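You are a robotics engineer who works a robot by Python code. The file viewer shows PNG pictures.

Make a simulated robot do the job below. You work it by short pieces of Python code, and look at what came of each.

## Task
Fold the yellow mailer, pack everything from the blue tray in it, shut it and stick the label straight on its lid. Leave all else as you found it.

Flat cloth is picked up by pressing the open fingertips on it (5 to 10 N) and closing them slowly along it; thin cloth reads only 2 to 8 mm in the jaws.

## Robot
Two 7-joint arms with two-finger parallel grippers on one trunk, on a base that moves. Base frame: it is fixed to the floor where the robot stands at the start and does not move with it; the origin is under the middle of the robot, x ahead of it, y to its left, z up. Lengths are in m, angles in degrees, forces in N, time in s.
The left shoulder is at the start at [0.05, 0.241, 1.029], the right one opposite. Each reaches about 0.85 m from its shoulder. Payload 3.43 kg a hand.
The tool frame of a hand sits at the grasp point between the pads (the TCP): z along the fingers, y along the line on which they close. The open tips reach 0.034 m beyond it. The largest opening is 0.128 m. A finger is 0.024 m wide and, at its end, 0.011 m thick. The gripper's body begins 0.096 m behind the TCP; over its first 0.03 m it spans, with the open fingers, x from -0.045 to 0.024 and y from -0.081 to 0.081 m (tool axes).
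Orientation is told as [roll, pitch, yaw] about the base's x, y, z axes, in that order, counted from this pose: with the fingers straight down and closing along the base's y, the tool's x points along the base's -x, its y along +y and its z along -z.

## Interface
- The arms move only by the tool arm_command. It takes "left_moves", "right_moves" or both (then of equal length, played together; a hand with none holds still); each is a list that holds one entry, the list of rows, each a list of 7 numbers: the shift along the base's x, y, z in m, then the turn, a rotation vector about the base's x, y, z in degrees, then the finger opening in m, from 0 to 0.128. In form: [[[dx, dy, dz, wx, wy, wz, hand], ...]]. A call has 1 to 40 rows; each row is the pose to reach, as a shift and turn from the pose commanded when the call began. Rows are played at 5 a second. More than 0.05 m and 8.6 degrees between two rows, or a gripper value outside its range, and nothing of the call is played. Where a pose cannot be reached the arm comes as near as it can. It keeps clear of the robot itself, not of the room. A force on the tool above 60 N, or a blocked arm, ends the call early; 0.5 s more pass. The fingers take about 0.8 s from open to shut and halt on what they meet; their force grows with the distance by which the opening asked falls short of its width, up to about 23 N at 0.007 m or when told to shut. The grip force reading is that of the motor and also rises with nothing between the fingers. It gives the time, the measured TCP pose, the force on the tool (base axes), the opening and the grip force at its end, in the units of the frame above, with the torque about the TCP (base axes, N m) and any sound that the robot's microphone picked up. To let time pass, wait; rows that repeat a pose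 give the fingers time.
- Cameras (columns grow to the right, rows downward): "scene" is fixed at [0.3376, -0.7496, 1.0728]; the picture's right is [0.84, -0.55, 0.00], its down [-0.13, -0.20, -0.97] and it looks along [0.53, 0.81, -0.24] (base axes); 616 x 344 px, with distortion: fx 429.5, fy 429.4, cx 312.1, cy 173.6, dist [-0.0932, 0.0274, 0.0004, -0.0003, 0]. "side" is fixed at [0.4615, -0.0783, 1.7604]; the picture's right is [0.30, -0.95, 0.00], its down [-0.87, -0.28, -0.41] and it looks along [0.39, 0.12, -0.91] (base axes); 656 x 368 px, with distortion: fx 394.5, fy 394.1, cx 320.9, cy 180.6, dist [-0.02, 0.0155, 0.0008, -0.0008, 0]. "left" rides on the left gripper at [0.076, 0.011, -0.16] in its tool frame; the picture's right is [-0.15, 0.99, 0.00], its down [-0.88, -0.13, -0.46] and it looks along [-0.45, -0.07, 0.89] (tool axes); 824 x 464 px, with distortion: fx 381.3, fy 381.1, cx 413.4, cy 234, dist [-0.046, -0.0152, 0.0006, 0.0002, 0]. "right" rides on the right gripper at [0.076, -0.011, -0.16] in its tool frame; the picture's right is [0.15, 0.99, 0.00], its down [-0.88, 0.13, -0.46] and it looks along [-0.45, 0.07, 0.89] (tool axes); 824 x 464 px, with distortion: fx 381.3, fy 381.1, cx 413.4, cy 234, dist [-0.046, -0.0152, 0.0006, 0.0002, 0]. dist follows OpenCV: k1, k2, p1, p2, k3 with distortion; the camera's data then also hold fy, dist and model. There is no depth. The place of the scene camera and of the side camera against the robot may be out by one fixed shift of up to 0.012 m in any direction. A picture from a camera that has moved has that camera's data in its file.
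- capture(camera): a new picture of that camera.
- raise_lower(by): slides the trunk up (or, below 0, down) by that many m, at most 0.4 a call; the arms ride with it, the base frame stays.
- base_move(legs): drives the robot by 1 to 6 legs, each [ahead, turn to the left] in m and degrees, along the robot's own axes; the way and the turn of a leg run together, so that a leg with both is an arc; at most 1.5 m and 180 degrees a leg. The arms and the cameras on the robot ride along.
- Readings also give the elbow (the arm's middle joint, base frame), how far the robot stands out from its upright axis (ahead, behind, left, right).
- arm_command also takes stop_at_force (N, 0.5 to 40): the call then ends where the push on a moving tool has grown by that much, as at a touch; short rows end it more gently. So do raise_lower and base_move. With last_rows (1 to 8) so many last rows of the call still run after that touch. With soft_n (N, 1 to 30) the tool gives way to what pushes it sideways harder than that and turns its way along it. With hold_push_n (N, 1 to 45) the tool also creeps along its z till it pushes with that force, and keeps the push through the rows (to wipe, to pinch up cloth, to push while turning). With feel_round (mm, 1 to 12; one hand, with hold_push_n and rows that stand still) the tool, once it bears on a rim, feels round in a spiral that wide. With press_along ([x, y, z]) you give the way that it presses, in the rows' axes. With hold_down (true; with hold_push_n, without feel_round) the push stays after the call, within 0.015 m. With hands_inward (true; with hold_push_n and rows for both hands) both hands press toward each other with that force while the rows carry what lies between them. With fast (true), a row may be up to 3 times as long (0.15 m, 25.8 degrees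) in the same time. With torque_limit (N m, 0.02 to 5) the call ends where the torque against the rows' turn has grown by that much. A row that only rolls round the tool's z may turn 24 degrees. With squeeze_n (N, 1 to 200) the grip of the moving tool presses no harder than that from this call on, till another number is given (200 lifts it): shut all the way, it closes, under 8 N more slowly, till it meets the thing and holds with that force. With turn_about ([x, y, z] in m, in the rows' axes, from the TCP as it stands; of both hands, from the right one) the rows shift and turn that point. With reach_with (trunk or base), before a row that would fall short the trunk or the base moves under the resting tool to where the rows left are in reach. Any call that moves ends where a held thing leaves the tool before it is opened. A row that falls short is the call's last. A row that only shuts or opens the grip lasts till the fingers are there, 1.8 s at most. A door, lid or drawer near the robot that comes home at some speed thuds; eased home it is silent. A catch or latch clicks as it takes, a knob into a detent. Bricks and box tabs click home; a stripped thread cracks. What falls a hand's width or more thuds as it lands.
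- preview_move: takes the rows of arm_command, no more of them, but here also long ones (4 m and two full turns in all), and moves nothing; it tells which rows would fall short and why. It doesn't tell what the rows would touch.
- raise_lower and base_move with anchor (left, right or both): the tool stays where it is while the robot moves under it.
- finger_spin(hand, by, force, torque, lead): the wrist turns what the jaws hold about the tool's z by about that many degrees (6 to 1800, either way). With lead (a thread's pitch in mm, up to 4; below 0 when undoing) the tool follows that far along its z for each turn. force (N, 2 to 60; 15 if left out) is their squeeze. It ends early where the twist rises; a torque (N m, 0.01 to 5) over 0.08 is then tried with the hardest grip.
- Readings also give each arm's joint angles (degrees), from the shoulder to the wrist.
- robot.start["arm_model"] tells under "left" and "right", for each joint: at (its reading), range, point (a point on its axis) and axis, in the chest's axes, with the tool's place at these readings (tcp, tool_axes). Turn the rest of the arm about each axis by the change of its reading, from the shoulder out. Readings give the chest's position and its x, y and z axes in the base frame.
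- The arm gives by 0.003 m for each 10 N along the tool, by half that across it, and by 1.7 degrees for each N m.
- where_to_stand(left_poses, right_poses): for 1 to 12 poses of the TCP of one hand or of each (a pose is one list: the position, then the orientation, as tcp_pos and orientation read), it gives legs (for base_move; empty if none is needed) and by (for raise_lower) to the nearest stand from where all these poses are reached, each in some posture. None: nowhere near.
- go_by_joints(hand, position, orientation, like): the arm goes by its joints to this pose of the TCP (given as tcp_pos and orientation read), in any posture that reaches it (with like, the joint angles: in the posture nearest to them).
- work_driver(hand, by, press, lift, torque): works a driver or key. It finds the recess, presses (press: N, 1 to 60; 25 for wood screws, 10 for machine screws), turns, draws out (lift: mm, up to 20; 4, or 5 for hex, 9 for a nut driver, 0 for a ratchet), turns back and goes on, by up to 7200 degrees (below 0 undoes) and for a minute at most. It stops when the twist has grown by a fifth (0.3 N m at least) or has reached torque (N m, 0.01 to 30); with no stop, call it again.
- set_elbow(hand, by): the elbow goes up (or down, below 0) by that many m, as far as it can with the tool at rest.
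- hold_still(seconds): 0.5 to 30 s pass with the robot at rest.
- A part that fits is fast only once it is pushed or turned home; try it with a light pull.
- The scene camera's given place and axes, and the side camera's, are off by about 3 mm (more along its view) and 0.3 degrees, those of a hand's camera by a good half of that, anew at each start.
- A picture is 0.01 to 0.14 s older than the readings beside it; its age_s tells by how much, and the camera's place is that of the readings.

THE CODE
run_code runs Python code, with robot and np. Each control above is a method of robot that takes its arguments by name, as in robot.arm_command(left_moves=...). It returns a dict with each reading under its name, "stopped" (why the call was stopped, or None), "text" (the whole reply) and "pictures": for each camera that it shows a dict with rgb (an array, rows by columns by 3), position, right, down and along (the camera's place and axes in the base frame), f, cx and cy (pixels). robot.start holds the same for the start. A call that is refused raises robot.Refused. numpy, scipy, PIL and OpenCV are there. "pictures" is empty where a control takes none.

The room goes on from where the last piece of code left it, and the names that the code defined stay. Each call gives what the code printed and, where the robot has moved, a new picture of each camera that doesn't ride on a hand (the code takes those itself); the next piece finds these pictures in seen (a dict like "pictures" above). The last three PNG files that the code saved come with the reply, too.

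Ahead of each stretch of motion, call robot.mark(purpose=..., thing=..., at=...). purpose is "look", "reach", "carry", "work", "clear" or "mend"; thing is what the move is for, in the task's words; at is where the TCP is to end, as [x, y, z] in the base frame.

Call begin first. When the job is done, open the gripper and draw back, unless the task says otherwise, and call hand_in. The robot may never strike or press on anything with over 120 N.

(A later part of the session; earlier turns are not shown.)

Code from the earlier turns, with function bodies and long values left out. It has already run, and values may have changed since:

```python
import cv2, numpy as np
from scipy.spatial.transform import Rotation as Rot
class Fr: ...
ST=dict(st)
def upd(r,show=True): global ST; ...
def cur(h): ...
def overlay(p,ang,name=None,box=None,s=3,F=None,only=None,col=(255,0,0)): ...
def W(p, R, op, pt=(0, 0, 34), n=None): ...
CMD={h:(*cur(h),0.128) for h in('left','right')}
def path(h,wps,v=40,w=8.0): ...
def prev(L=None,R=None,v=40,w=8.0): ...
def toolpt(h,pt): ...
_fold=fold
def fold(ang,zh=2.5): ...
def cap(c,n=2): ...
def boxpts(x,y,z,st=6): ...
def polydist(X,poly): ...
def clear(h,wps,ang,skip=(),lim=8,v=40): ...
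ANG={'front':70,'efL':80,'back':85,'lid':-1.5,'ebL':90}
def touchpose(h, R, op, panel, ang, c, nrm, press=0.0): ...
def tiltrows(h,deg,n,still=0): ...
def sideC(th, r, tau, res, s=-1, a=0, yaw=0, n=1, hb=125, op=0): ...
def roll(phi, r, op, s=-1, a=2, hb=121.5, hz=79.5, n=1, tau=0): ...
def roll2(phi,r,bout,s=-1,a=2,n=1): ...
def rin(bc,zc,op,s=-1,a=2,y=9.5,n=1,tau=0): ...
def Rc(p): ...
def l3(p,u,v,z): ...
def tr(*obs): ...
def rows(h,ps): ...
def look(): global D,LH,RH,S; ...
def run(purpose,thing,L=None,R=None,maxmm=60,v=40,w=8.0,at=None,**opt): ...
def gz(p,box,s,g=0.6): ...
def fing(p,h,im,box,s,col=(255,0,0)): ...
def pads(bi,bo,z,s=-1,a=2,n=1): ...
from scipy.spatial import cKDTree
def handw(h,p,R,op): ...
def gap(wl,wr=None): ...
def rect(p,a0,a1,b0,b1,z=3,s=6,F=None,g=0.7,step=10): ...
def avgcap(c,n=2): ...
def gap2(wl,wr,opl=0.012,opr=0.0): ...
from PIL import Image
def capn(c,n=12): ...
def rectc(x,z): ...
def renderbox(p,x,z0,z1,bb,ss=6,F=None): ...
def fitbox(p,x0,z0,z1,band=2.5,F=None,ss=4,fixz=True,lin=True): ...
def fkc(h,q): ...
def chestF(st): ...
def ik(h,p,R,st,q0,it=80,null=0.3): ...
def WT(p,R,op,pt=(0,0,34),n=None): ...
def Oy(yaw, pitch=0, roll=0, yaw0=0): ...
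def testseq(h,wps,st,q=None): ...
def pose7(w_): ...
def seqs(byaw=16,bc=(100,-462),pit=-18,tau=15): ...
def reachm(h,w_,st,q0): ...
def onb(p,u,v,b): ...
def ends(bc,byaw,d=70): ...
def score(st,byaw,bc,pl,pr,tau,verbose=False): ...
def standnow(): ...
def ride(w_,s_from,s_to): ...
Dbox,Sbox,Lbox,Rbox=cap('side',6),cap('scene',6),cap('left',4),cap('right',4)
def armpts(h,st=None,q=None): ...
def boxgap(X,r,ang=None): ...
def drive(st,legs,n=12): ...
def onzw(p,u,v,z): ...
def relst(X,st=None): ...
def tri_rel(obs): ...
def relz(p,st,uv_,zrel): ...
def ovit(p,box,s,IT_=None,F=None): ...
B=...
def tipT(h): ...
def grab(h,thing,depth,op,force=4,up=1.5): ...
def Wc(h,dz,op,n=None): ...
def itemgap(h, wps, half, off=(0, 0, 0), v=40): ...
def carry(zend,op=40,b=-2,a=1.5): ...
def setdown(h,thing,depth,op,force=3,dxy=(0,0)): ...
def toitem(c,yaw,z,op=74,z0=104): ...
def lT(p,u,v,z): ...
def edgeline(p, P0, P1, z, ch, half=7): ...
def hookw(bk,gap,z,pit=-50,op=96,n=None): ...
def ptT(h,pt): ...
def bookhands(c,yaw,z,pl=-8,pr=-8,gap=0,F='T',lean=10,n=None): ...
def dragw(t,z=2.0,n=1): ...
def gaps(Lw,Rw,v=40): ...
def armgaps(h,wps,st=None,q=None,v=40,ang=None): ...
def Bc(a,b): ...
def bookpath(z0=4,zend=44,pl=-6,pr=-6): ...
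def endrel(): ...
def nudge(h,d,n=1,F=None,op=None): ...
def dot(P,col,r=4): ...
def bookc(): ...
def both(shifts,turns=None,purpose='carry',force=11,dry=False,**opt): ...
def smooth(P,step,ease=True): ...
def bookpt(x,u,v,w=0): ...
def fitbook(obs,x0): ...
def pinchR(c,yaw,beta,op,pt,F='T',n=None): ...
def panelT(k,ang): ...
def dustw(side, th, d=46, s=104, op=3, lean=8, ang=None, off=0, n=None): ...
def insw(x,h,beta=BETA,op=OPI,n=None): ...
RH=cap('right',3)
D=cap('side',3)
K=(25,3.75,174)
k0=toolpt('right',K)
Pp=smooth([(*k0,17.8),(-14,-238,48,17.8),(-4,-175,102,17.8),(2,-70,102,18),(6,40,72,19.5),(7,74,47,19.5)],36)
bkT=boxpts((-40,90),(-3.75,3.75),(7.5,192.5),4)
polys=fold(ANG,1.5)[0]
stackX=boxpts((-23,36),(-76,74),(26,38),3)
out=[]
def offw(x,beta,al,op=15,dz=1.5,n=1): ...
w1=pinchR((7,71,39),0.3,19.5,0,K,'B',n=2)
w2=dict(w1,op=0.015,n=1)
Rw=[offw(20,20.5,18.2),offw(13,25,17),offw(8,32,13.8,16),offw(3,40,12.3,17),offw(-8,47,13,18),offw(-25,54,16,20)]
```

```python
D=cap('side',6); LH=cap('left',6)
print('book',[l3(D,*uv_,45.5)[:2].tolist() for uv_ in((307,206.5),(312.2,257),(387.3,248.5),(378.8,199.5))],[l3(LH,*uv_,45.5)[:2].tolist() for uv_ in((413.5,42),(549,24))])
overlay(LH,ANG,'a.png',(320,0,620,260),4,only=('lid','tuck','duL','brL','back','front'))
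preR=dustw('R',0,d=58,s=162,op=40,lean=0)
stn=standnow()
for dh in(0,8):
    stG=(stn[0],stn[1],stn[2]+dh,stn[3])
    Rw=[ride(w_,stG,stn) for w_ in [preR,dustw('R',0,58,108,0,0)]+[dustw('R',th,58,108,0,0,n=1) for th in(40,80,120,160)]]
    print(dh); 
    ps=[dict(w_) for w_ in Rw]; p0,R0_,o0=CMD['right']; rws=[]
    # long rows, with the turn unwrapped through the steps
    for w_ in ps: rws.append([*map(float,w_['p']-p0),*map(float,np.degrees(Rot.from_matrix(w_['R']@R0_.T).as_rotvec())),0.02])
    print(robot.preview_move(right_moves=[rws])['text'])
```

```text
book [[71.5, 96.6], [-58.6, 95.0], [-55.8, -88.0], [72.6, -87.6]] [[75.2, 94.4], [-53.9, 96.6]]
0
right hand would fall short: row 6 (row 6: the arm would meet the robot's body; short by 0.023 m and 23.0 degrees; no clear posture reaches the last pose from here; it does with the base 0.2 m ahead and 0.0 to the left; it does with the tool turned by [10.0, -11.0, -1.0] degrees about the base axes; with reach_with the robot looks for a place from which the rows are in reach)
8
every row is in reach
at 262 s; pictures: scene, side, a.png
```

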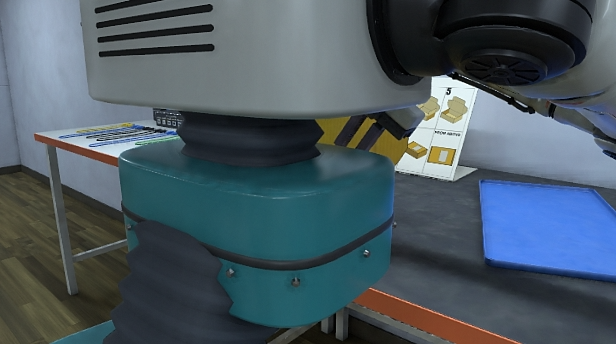

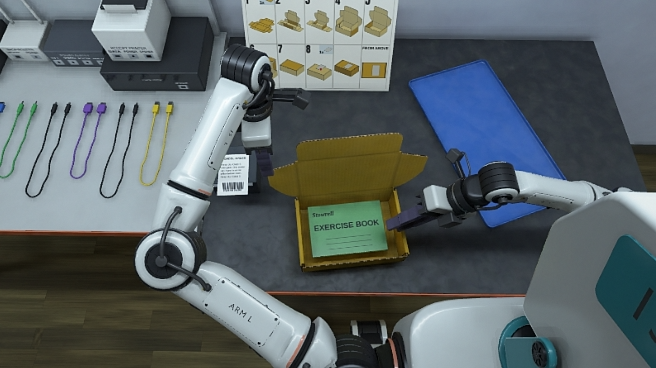

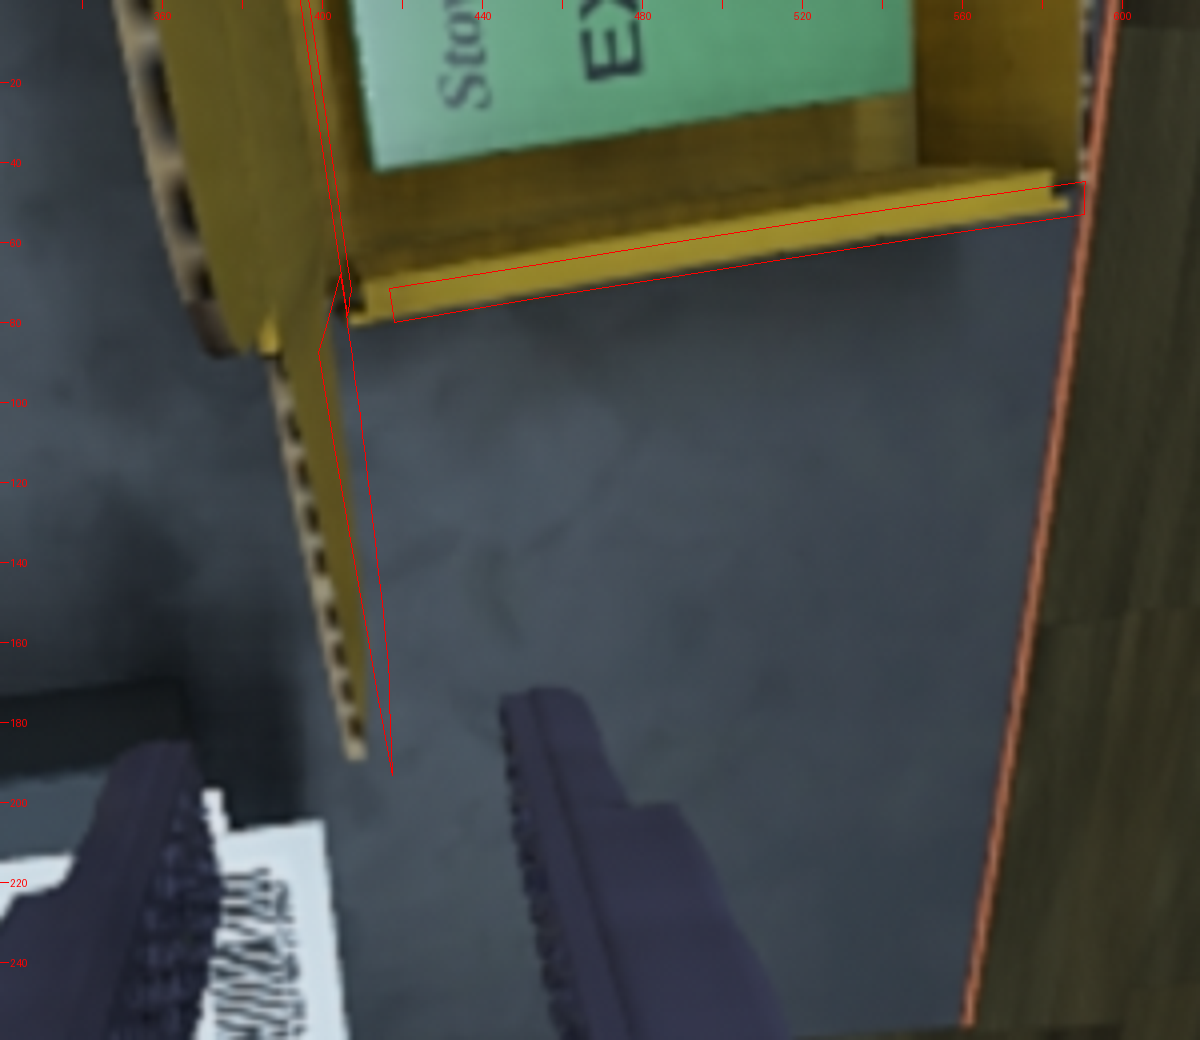

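```python
robot.mark(purpose='reach',thing='yellow mailer: dust flaps of the lid',at=[float(x) for x in preR['p']])
r=upd(robot.base_move(legs=[[-0.004,9]],anchor='left'))
for h in('left','right'): CMD[h]=(*cur(h),CMD[h][2])
print(np.round(standnow(),4))
preR=dustw('R',0,d=58,s=162,op=40,lean=0); preR['p']=preR['p']+B.R@np.array([0.003,0,0])
Rw=[W((-5,-110,190),Oy(0,0,20,-150),32,n=4),W((50,-168,245),Oy(0,3,6,-115),38,n=4),preR]
clear('right',Rw,ANG,lim=18); print(armgaps('right',Rw)); prev(R=Rw)
```

```text
t 263.9 stopped: None
  > stops so far: 2, the hardest at 68 N
  left tcp [111.7 172.8 271.5] tip [108.2 173.  237.7] rpy [ 5.9 -0.4 90.3] F [ 0.  -1.   0.3] M [ 0.02  0.   -0.01] op 0.0409 0.0 q [114.2, 41.9, -99.7, 70.8, -72.9, 107.7, -64.3]
  right tcp [-37.6 -59.9 140.8] tip [-40.4 -40.4 113.1] rpy [ -35.4    0.4 -171. ] F [ 0.   0.  -0.7] M [0.01 0.01 0.03] op 0.0208 0.0 q [67.8, 19.3, -68.6, 113.7, -100.7, 74.9, 83.1]
[-0.3833 -0.1914  6.95    1.1232]
[(114, 31), (125, 30), (140, 26), (157, 22), (159, 22), (163, 22), (169, 22), (177, 22), (185, 21), (178, 21), (172, 20), (168, 20), (164, 19)]
13 rows: every row is in reach
at 264 s; pictures: scene, side
```

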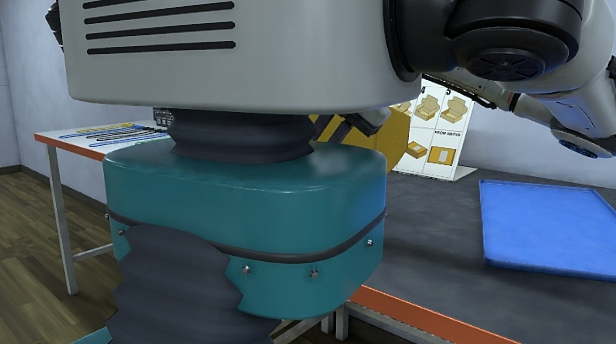

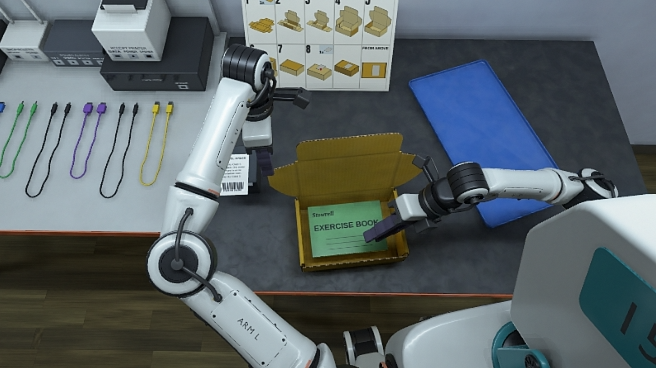

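```python
r=run('reach','yellow mailer: dust flaps of the lid',R=Rw,maxmm=260)
Dq,Lq,Rq=cap('side',6),cap('left',6),cap('right',6)
overlay(Lq,ANG,'a.png',(320,0,620,260),4,only=('lid','tuck','duL','brL','back','front')); overlay(Rq,ANG,'b.png',(210,0,510,260),4,only=('lid','tuck','duR','brR','back','front'))
overlay(Dq,ANG,'c.png',(250,110,450,290),6,only=('lid','tuck','duR','brR','duL','brL','front'))
```

```text
13 rows
t 267.2 stopped: None
  > right joints allow a turn about the tool's z of: [220.0, -140.0]
  > stops so far: 2, the hardest at 68 N
  left tcp [111.4 173.  271.4] tip [107.9 173.2 237.6] rpy [ 5.9 -0.4 90.3] F [-0.2  0.4  0.7] M [-0.01 -0.01 -0.03] op 0.0409 0.1 q [114.2, 42.0, -99.7, 70.9, -73.0, 107.7, -64.3]
  right tcp [ 112.1 -171.2  271.2] tip [ 108.5 -171.2  237.4] rpy [ -6.    0.1 -90.2] F [-0.5 -0.3 -0.5] M [0.02 0.04 0.03] op 0.0394 0.0 q [108.3, 9.1, -87.7, 65.4, -69.9, 104.6, -26.2]
at 267 s; pictures: scene, side, a.png, b.png, c.png
```

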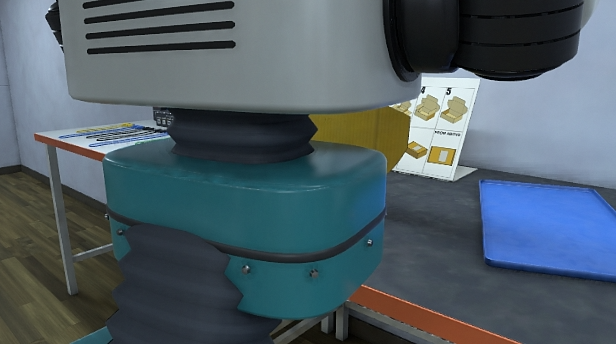

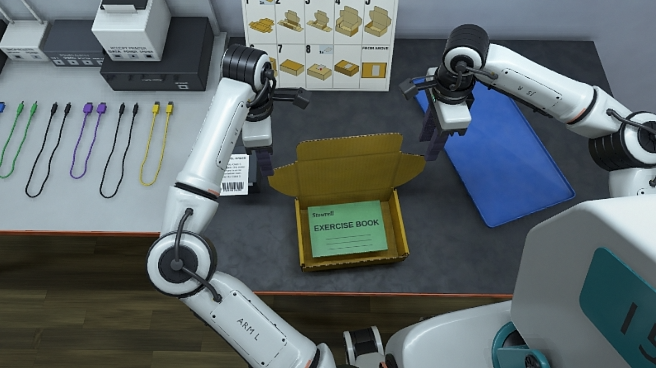

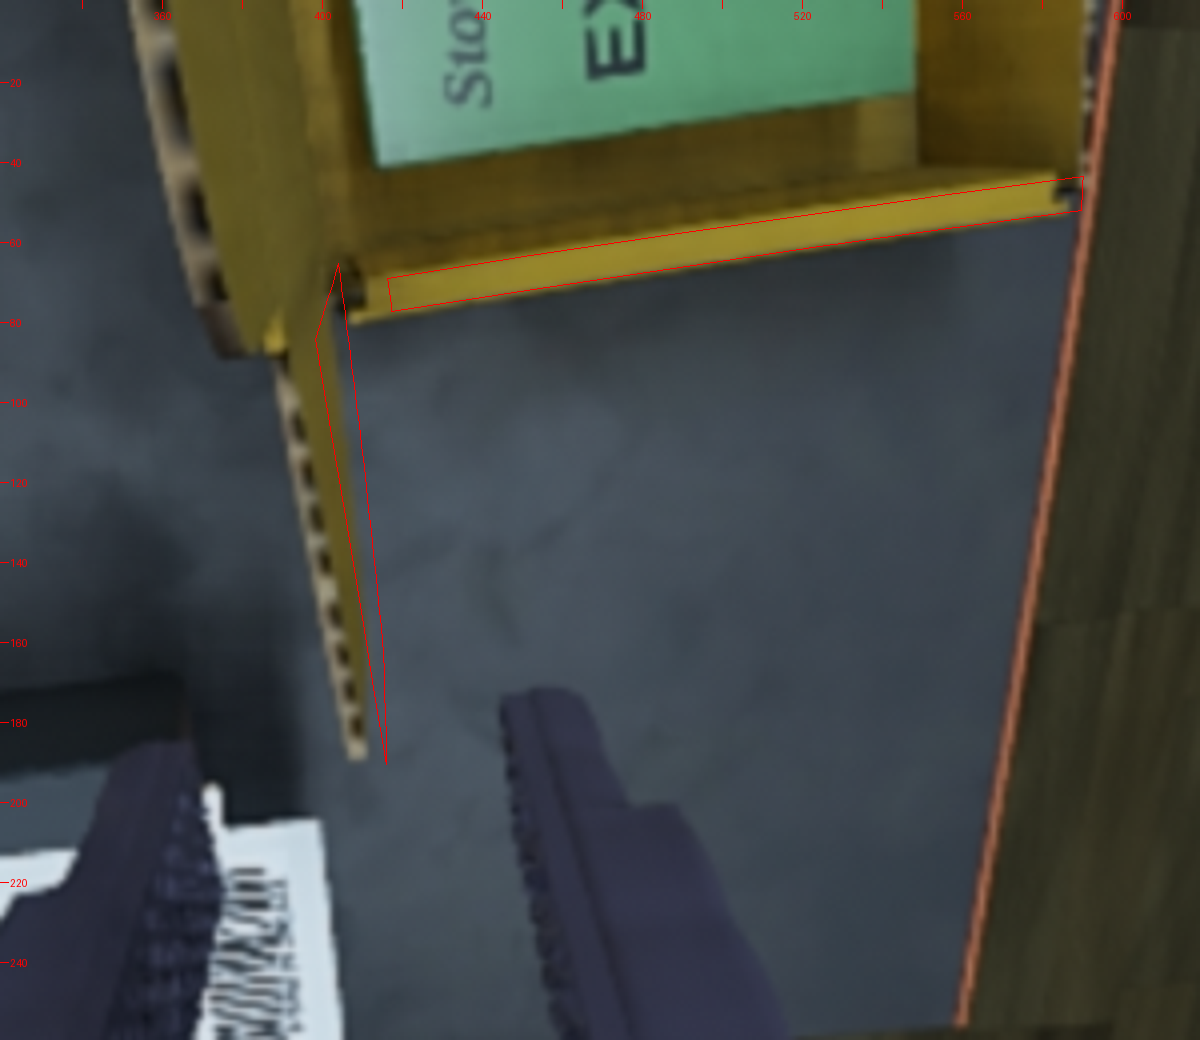

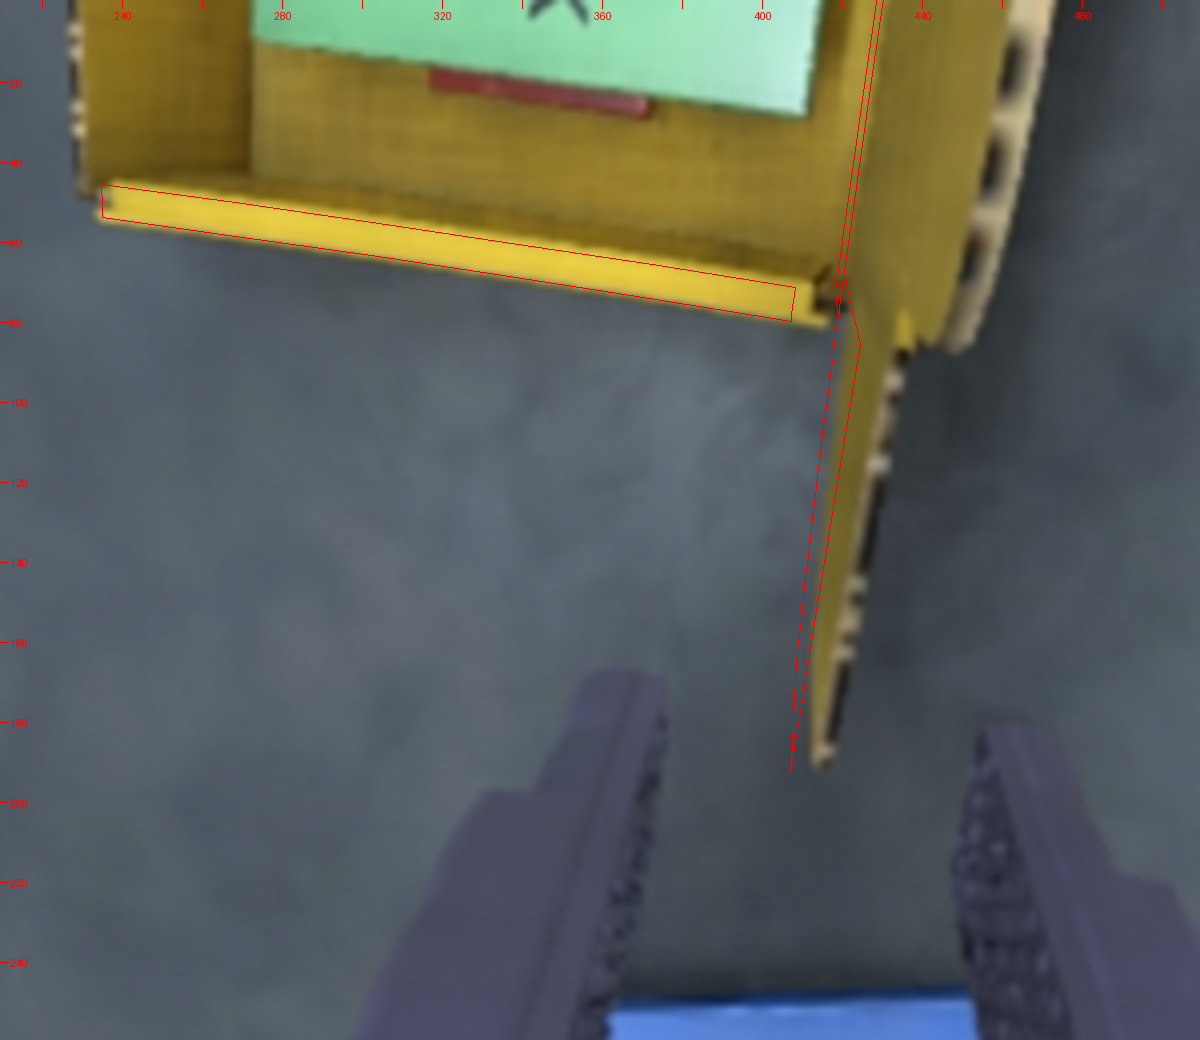

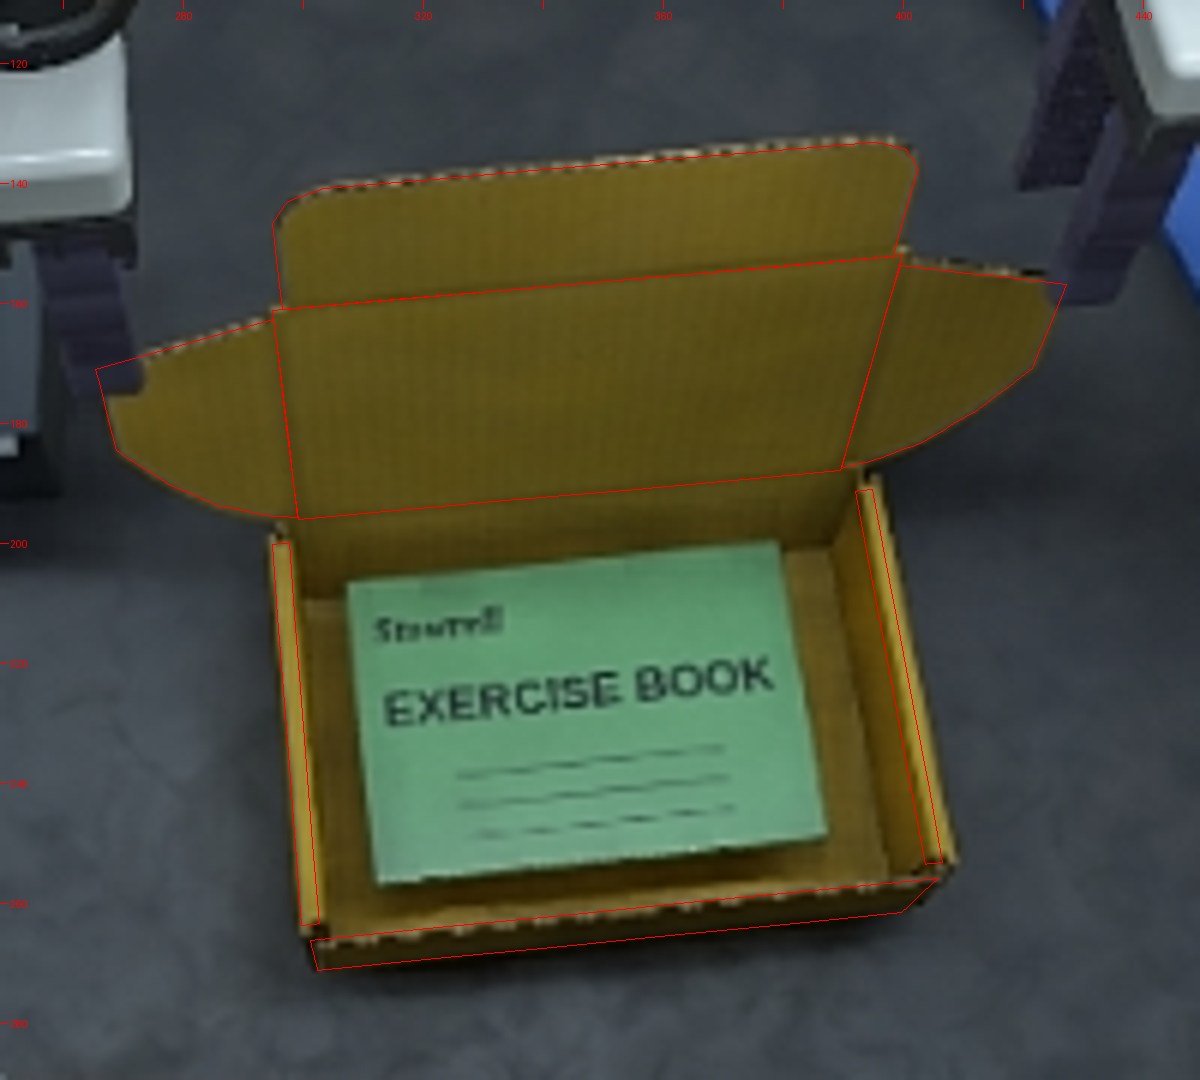

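```python
for nm_,p_,pts_ in(('L',Lq,[(408.5,188.5,205),(389.5,88,227),(362,30,305),(401,163,210.5)]),('R',Rq,[(415,190.5,205),(435.5,88,227),(464,30,305),(421,165,210.5)])):
    print(nm_,[l3(p_,*q_).tolist() for q_ in pts_])
print('folds L',[l3(Lq,*uv_,77.5).tolist() for uv_ in((411,70),(411.5,77.5),(583,42.5),(584,50))],'R',[l3(Rq,*uv_,77.5).tolist() for uv_ in((413,70),(412,79),(237.5,44.5),(237,53.5))])
print('front wall top',l3(Lq,591.5,20,76),l3(Rq,228.5,20,76))
print(fold(ANG,1.5)[0]['duL'].round(1),fold(ANG,1.5)[0]['tuck'].round(1),ANG['back'])
print(tr((Lq,408.5,188.5),(Dbox,266.3,171.5)),tr((Rq,415,190.5),(Dbox,427,156.5)),tr((Lq,389.5,88),(Dbox,295,162.3)),tr((Rq,435.5,88),(Dbox,401,153)))
```

```text
L [[106.6, 178.0, 205.0], [109.1, 114.7, 227.0], [116.7, 89.3, 305.0], [108.9, 159.3, 210.5]]
R [[106.7, -178.2, 205.0], [110.0, -114.0, 227.0], [118.3, -89.4, 305.0], [108.2, -159.7, 210.5]]
folds L [[83.8, 118.1, 77.5], [84.3, 124.2, 77.5], [-71.8, 116.2, 77.5], [-72.9, 122.5, 77.5]] R [[82.9, -116.3, 77.5], [83.1, -123.7, 77.5], [-76.2, -116.8, 77.5], [-77.0, -124.4, 77.5]]
front wall top [-79.9  98.6  76. ] [-84.9 -97.6  76. ]
[[ 89.2 113.5  77.6]
 [ 89.6 126.   81.6]
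 [ 90.8 145.   93.5]
 [ 93.  163.  115.4]
 [ 96.1 180.  145.3]
 [102.1 180.  205. ]
 [104.4 113.5 227.8]] [[ 105.  -110.   233.8]
 [ 110.3 -110.   286.5]
 [ 111.6 -104.   298.5]
 [ 112.1  -92.   304. ]
 [ 112.1   92.   304. ]
 [ 111.6  104.   298.5]
 [ 110.3  110.   286.5]
 [ 105.   110.   233.8]] 84.22081162570429
(array([105.9, 180.1, 197. ]), [array([ 0.4, -1.4]), array([-0.4, -0.2])]) (array([ 106.5, -181.2,  199.1]), [array([-0.2,  1.3]), array([-0.4,  0.1])]) (array([108.9, 114.5, 222.7]), [array([-0. , -1.3]), array([-0.3, -0. ])]) (array([ 109.1, -116.4,  223.5]), [array([-2. ,  3.9]), array([-1. , -0.2])])
at 267 s; pictures: none, as the robot has not moved
```

```python
B=Fr(B.w([0.0033,0.0002,0]),B.yaw); ANG.update(back=83.9,front=87.5)
def panelT(k,ang): return _fold(ang,2.5)[1][k]
print((B.l(dustw('L',0,66.5,130,0,0)['p']+dustw('L',0,66.5,130,0,0)['R'][:,2]*.034)*1000).round(1),'+3.3 = old frame')
SD=109; DD=57
def trial(Lw,Rw):
    kw={}
    for h,ws in(('left',Lw),('right',Rw)):
        if not ws: continue
        p0,R0_,o0=CMD[h]; kw[h+'_moves']=[[[*map(float,w_['p']-p0),*map(float,np.degrees(Rot.from_matrix(w_['R']@R0_.T).as_rotvec())),float(w_['op'])] for w_ in ws]]
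    print(robot.preview_move(**kw)['text'])
ths=[0,40,80,100,110,120,130,140,150,160]
trial([dustw('L',t,DD,SD,3,0) for t in ths],[dustw('R',t,DD,SD,3,0) for t in ths])
def handpts(h,op):
    o=op*500; sg=1 if h=='left' else -1
    f=np.vstack([boxpts((-12,12),(o,o+11),(-10,34),4),boxpts((-12,12),(-o-11,-o),(-10,34),4),boxpts((-13,13),(o,o+17),(-96,-10),5),boxpts((-13,13),(-o-17,-o),(-96,-10),5)])
    t=np.linspace(0,2*np.pi,28); cyl=np.array([[(42 if z>-200 else 55)*np.cos(a),(42 if z>-200 else 55)*np.sin(a),z] for a in t for z in np.arange(-285,-160,10)])
    yb_=max(71,o+17)
    return {'fing':f,'body':np.vstack([boxpts((-25,25),(-yb_,yb_),(-126,-96),6),boxpts((-27,27),(-70,70),(-162,-126),6),boxpts((-48,-24),(-24,24),(-155,-100),6)]),'cam':boxpts((45,95),(sg*11-18,sg*11+18),(-190,-150),8),'wrist':cyl}
for tl,tr_ in[(t,t) for t in(100,120,130,140,150,160)]+[(160,90),(160,110),(140,120),(125,125)]:
    a_,b_=dustw('L',tl,DD,SD,3,0),dustw('R',tr_,DD,SD,3,0); polys=fold(dict(ANG,duL=tl,duR=tr_),1.5)[0]
    XL={k:(v@a_['R'].T+a_['p']*1000) for k,v in handpts('left',0.003).items()}; XR={k:(v@b_['R'].T+b_['p']*1000) for k,v in handpts('right',0.003).items()}
    print(tl,tr_,{k:round(cKDTree(XL[k]).query(XR[k])[0].min()) for k in('body','wrist')},{k+'-'+pn:round(polydist(B.l(v/1000)*1000,polys[pn]).min()) for k,v in XL.items() for pn in('lid','tuck') if k in('fing','body')})
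```

```text
[104.2 180.  205.7] +3.3 = old frame
every row is in reach
100 100 {'body': 61, 'wrist': 100} {'fing-lid': 39, 'fing-tuck': 39, 'body-lid': 82, 'body-tuck': 21}
120 120 {'body': 23, 'wrist': 62} {'fing-lid': 28, 'fing-tuck': 28, 'body-lid': 79, 'body-tuck': 9}
130 130 {'body': 13, 'wrist': 45} {'fing-lid': 21, 'fing-tuck': 21, 'body-lid': 79, 'body-tuck': 9}
140 140 {'body': 10, 'wrist': 32} {'fing-lid': 13, 'fing-tuck': 13, 'body-lid': 79, 'body-tuck': 9}
150 150 {'body': 13, 'wrist': 19} {'fing-lid': 5, 'fing-tuck': 5, 'body-lid': 79, 'body-tuck': 9}
160 160 {'body': 14, 'wrist': 11} {'fing-lid': -1, 'fing-tuck': -1, 'body-lid': 79, 'body-tuck': 9}
160 90 {'body': 54, 'wrist': 69} {'fing-lid': -1, 'fing-tuck': -1, 'body-lid': 79, 'body-tuck': 9}
160 110 {'body': 38, 'wrist': 49} {'fing-lid': -1, 'fing-tuck': -1, 'body-lid': 79, 'body-tuck': 9}
140 120 {'body': 32, 'wrist': 47} {'fing-lid': 13, 'fing-tuck': 13, 'body-lid': 79, 'body-tuck': 9}
125 125 {'body': 18, 'wrist': 54} {'fing-lid': 25, 'fing-tuck': 25, 'body-lid': 79, 'body-tuck': 9}
at 267 s; pictures: scene, side
```

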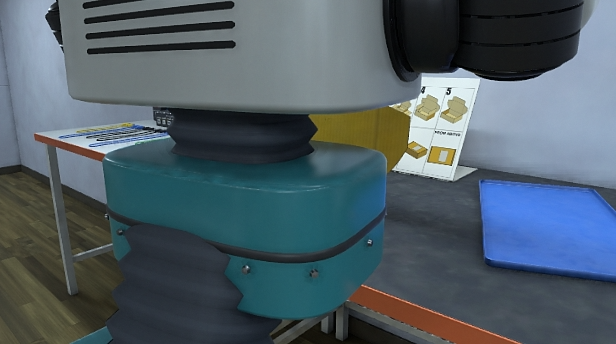

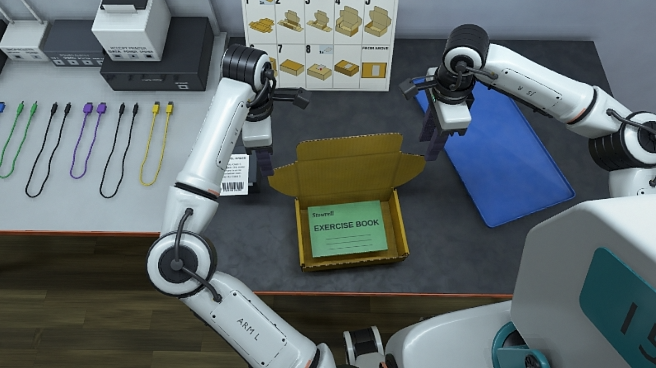

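```python
Lw=[dustw('L',0,DD,138,32,0,n=1),dustw('L',0,DD,SD,22,0,n=2)]; Rw=[dustw('R',0,DD,138,32,0,n=1),dustw('R',0,DD,SD,22,0,n=2)]
r=run('reach','yellow mailer: dust flaps of the lid',L=Lw,R=Rw,maxmm=70)
for h,w_ in(('left',Lw[-1]),('right',Rw[-1])): print(h,((cur(h)[0]-w_['p'])@B.R*1000).round(1))
look(); gz(D,(230,90,470,220),5).save('a.png')
Image.fromarray(np.hstack([np.array(gz(LH,(320,0,520,260),3)),np.array(gz(RH,(320,0,520,260),3))])).save('b.png')
```

```text
3 rows
t 268.3 stopped: None
  > left joints allow a turn about the tool's z of: [110.0, -240.0]
  > right joints allow a turn about the tool's z of: [220.0, -150.0]
  > stops so far: 2, the hardest at 68 N
  left tcp [105.5 168.2 217.2] tip [102.  168.1 183.4] rpy [ 5.9  0.2 90. ] F [-0.5  0.   0.2] M [ 0.    0.   -0.02] op 0.0217 0.2 q [109.1, 44.9, -100.3, 76.4, -74.8, 101.7, -62.7]
  right tcp [ 104.2 -169.5  218.4] tip [ 100.4 -169.4  184.6] rpy [ -6.3   0.  -90.2] F [-0.1 -0.1 -0.6] M [-0.01 -0.02 -0.03] op 0.0218 0.0 q [103.5, 10.7, -89.7, 70.7, -72.6, 99.6, -24.2]
  resync left [-0.1 -2.3 -1.5] 0.28
left [-0.1 -2.3 -1.5]
right [-1.4  1.  -0.3]
at 268 s; pictures: scene, side, h.png, a.png, b.png
```

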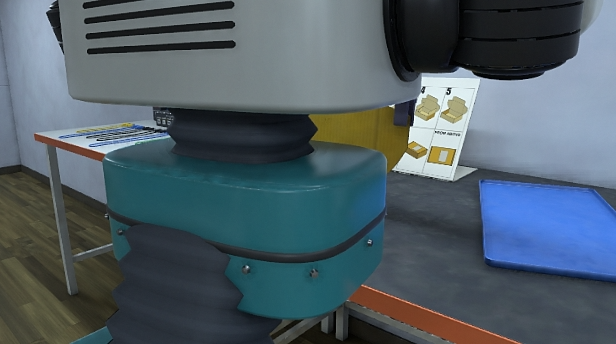

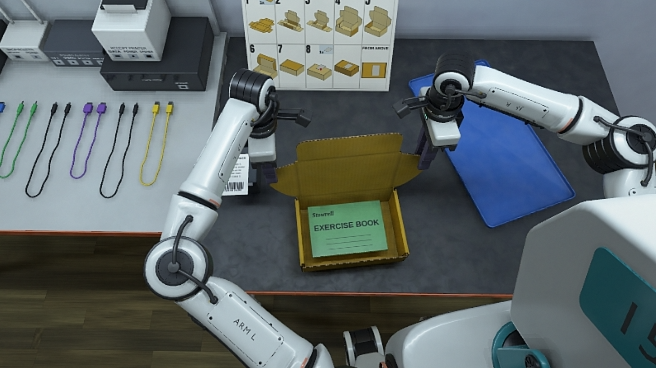

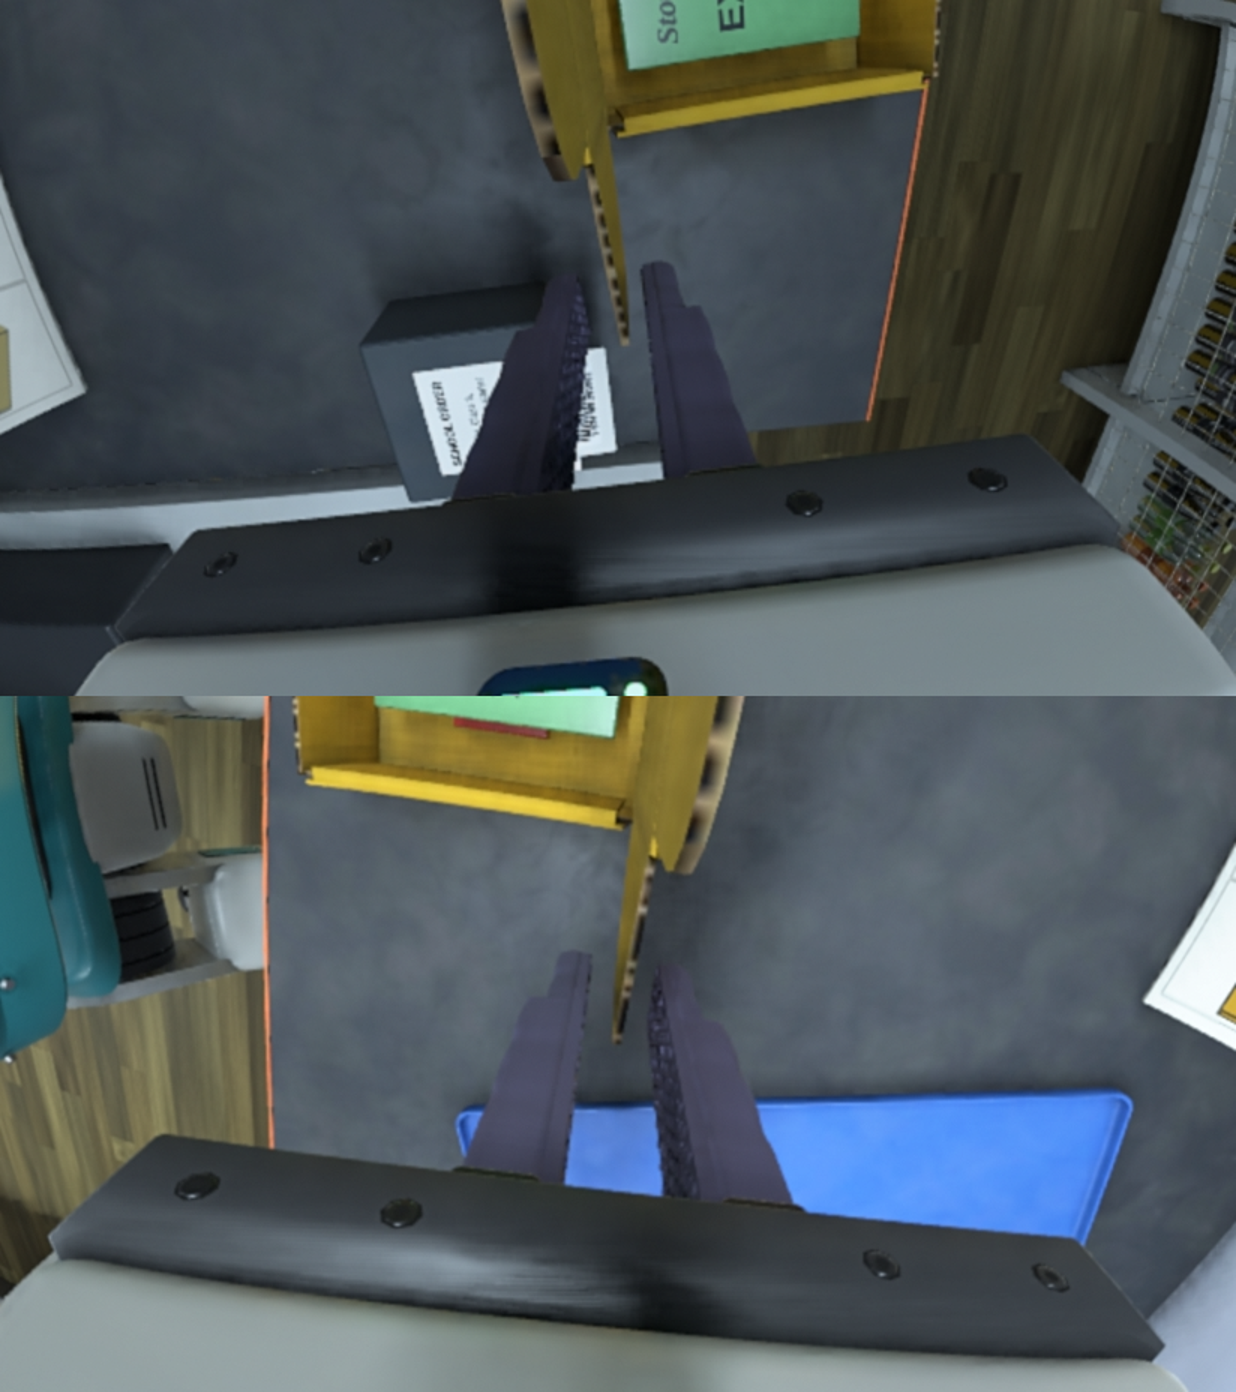

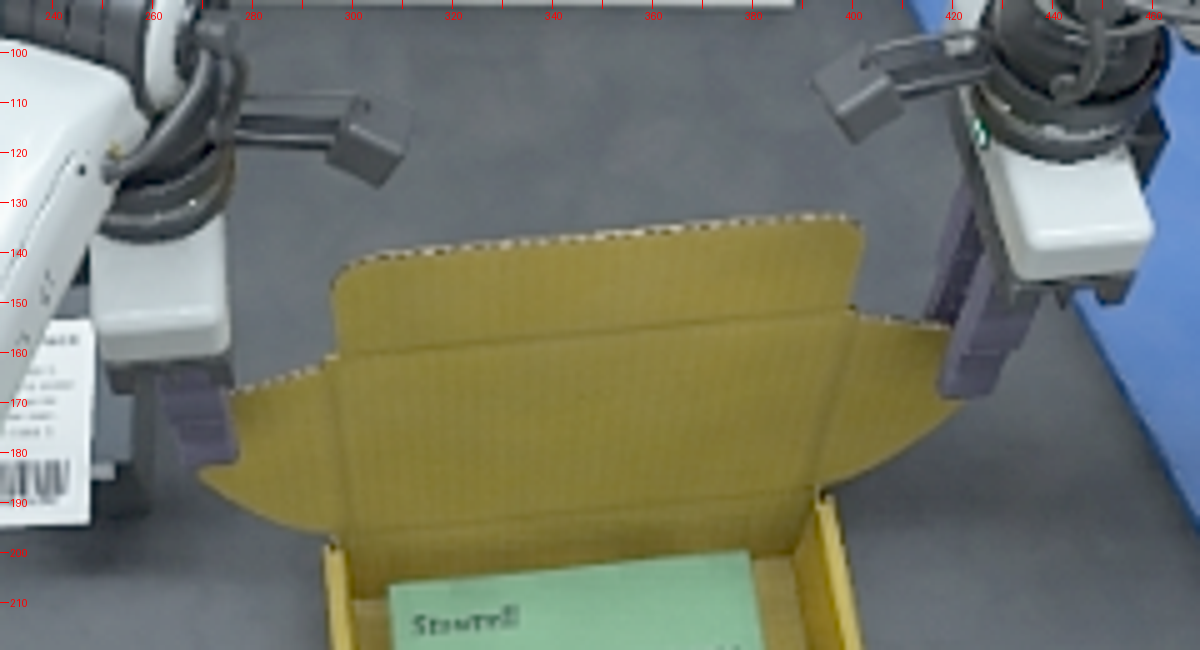

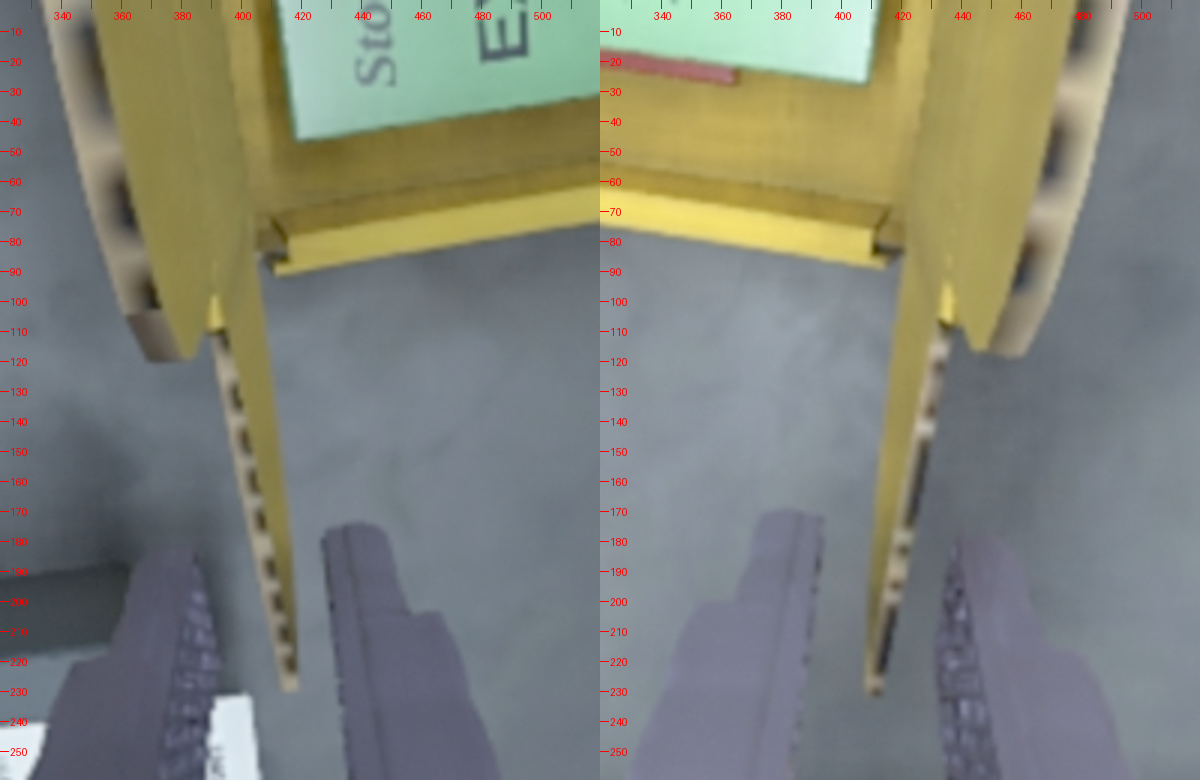

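```python
cl,cr_=l3(LH,415.5,229,205),l3(RH,411,230,205); print(cl,cr_,l3(LH,391.5,109,227.5),l3(RH,434.5,107,227.5))
r=run('reach','yellow mailer: dust flaps of the lid',L=[nudge('left',(-1,1,1.0),F=B,op=8),nudge('left',(-1,1,1.0),F=B,op=0)],R=[nudge('right',(0,0,0),F=B,op=8),nudge('right',(0,0,0),F=B,op=0)],at='left')
es=np.array([np.sin(np.radians(6.1)),0,np.cos(np.radians(6.1))])
G0={h:(cur(h)[0].copy(),CMD[h][1].copy(),CMD[h][0].copy()) for h in('left','right')}
def twist(h,th,op=0,up=0,n=1):
    sg=1 if h=='left' else -1; p0,R0_,pc=G0[h]
    tip=B.l(p0+R0_[:,2]*0.034)*1000; A=B.w(np.array([tip[0]-1.0,sg*CR[h],tip[2]])/1000); ax=B.R@es
    M=Rot.from_rotvec(ax*np.radians(sg*th)).as_matrix()
    return dict(p=A+M@(p0-A)+(pc-p0)+ax*up/1000,R=M@R0_,op=op/1000,n=n)
CR={'left':113.0,'right':113.3}
if all(0.001<ST[h+'_opening']<0.005 for h in('left','right')):
    ths=[4]+list(np.linspace(12,100,12))
    r=run('work','yellow mailer: fold the dust flaps in',L=[twist('left',t) for t in ths],R=[twist('right',t) for t in ths],maxmm=120,at='left',w=8.4)
    look(); gz(D,(230,90,470,290),5).save('a.png')
```

```text
[102.9 176.8 205. ] [ 104.2 -178.9  205. ] [105.5 114.2 227.5] [ 106.7 -114.4  227.5]
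2 rows
t 269.0 stopped: None
  > left joints allow a turn about the tool's z of: [110.0, -240.0]
  > right joints allow a turn about the tool's z of: [220.0, -150.0]
  > stops so far: 2, the hardest at 68 N
  left tcp [106.2 169.3 217.3] tip [102.6 169.3 183.5] rpy [ 6.1  0.1 90. ] F [-1.1  0.2  0.4] M [ 0.07  0.11 -0.04] op 0.0022 22.6 q [109.2, 45.0, -100.3, 76.4, -74.8, 102.0, -62.8]
  right tcp [ 104.5 -169.6  218.4] tip [ 100.7 -169.6  184.6] rpy [ -6.3   0.  -90.3] F [ 0.4 -0.8  0.1] M [-0.01 -0.02 -0.03] op 0.0022 23.4 q [103.5, 10.8, -89.7, 70.7, -72.6, 99.6, -24.2]
13 rows
t 272.2 stopped: None
  > left joints allow a turn about the tool's z of: [230.0, -130.0]
  > right joints allow a turn about the tool's z of: [110.0, -260.0]
  > stops so far: 2, the hardest at 68 N
  left tcp [ 48.4 104.3 224.3] tip [ 44.9 104.4 190.5] rpy [  -1.1   -5.9 -170. ] F [ 0.6  0.9 -0.5] M [ 0.14 -0.07 -0.06] op 0.0022 23.4 q [117.8, 46.3, -106.8, 95.2, -66.9, 96.5, 52.5]
  right tcp [  48.4 -105.6  224.9] tip [  44.8 -105.6  191.1] rpy [  1.   -6.  169.9] F [-0.3 -0.6 -1.6] M [0.01 0.07 0.03] op 0.0022 23.1 q [112.3, 2.9, -98.6, 74.4, -60.7, 90.8, 83.8]
at 272 s; pictures: scene, side, h.png, a.png
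```

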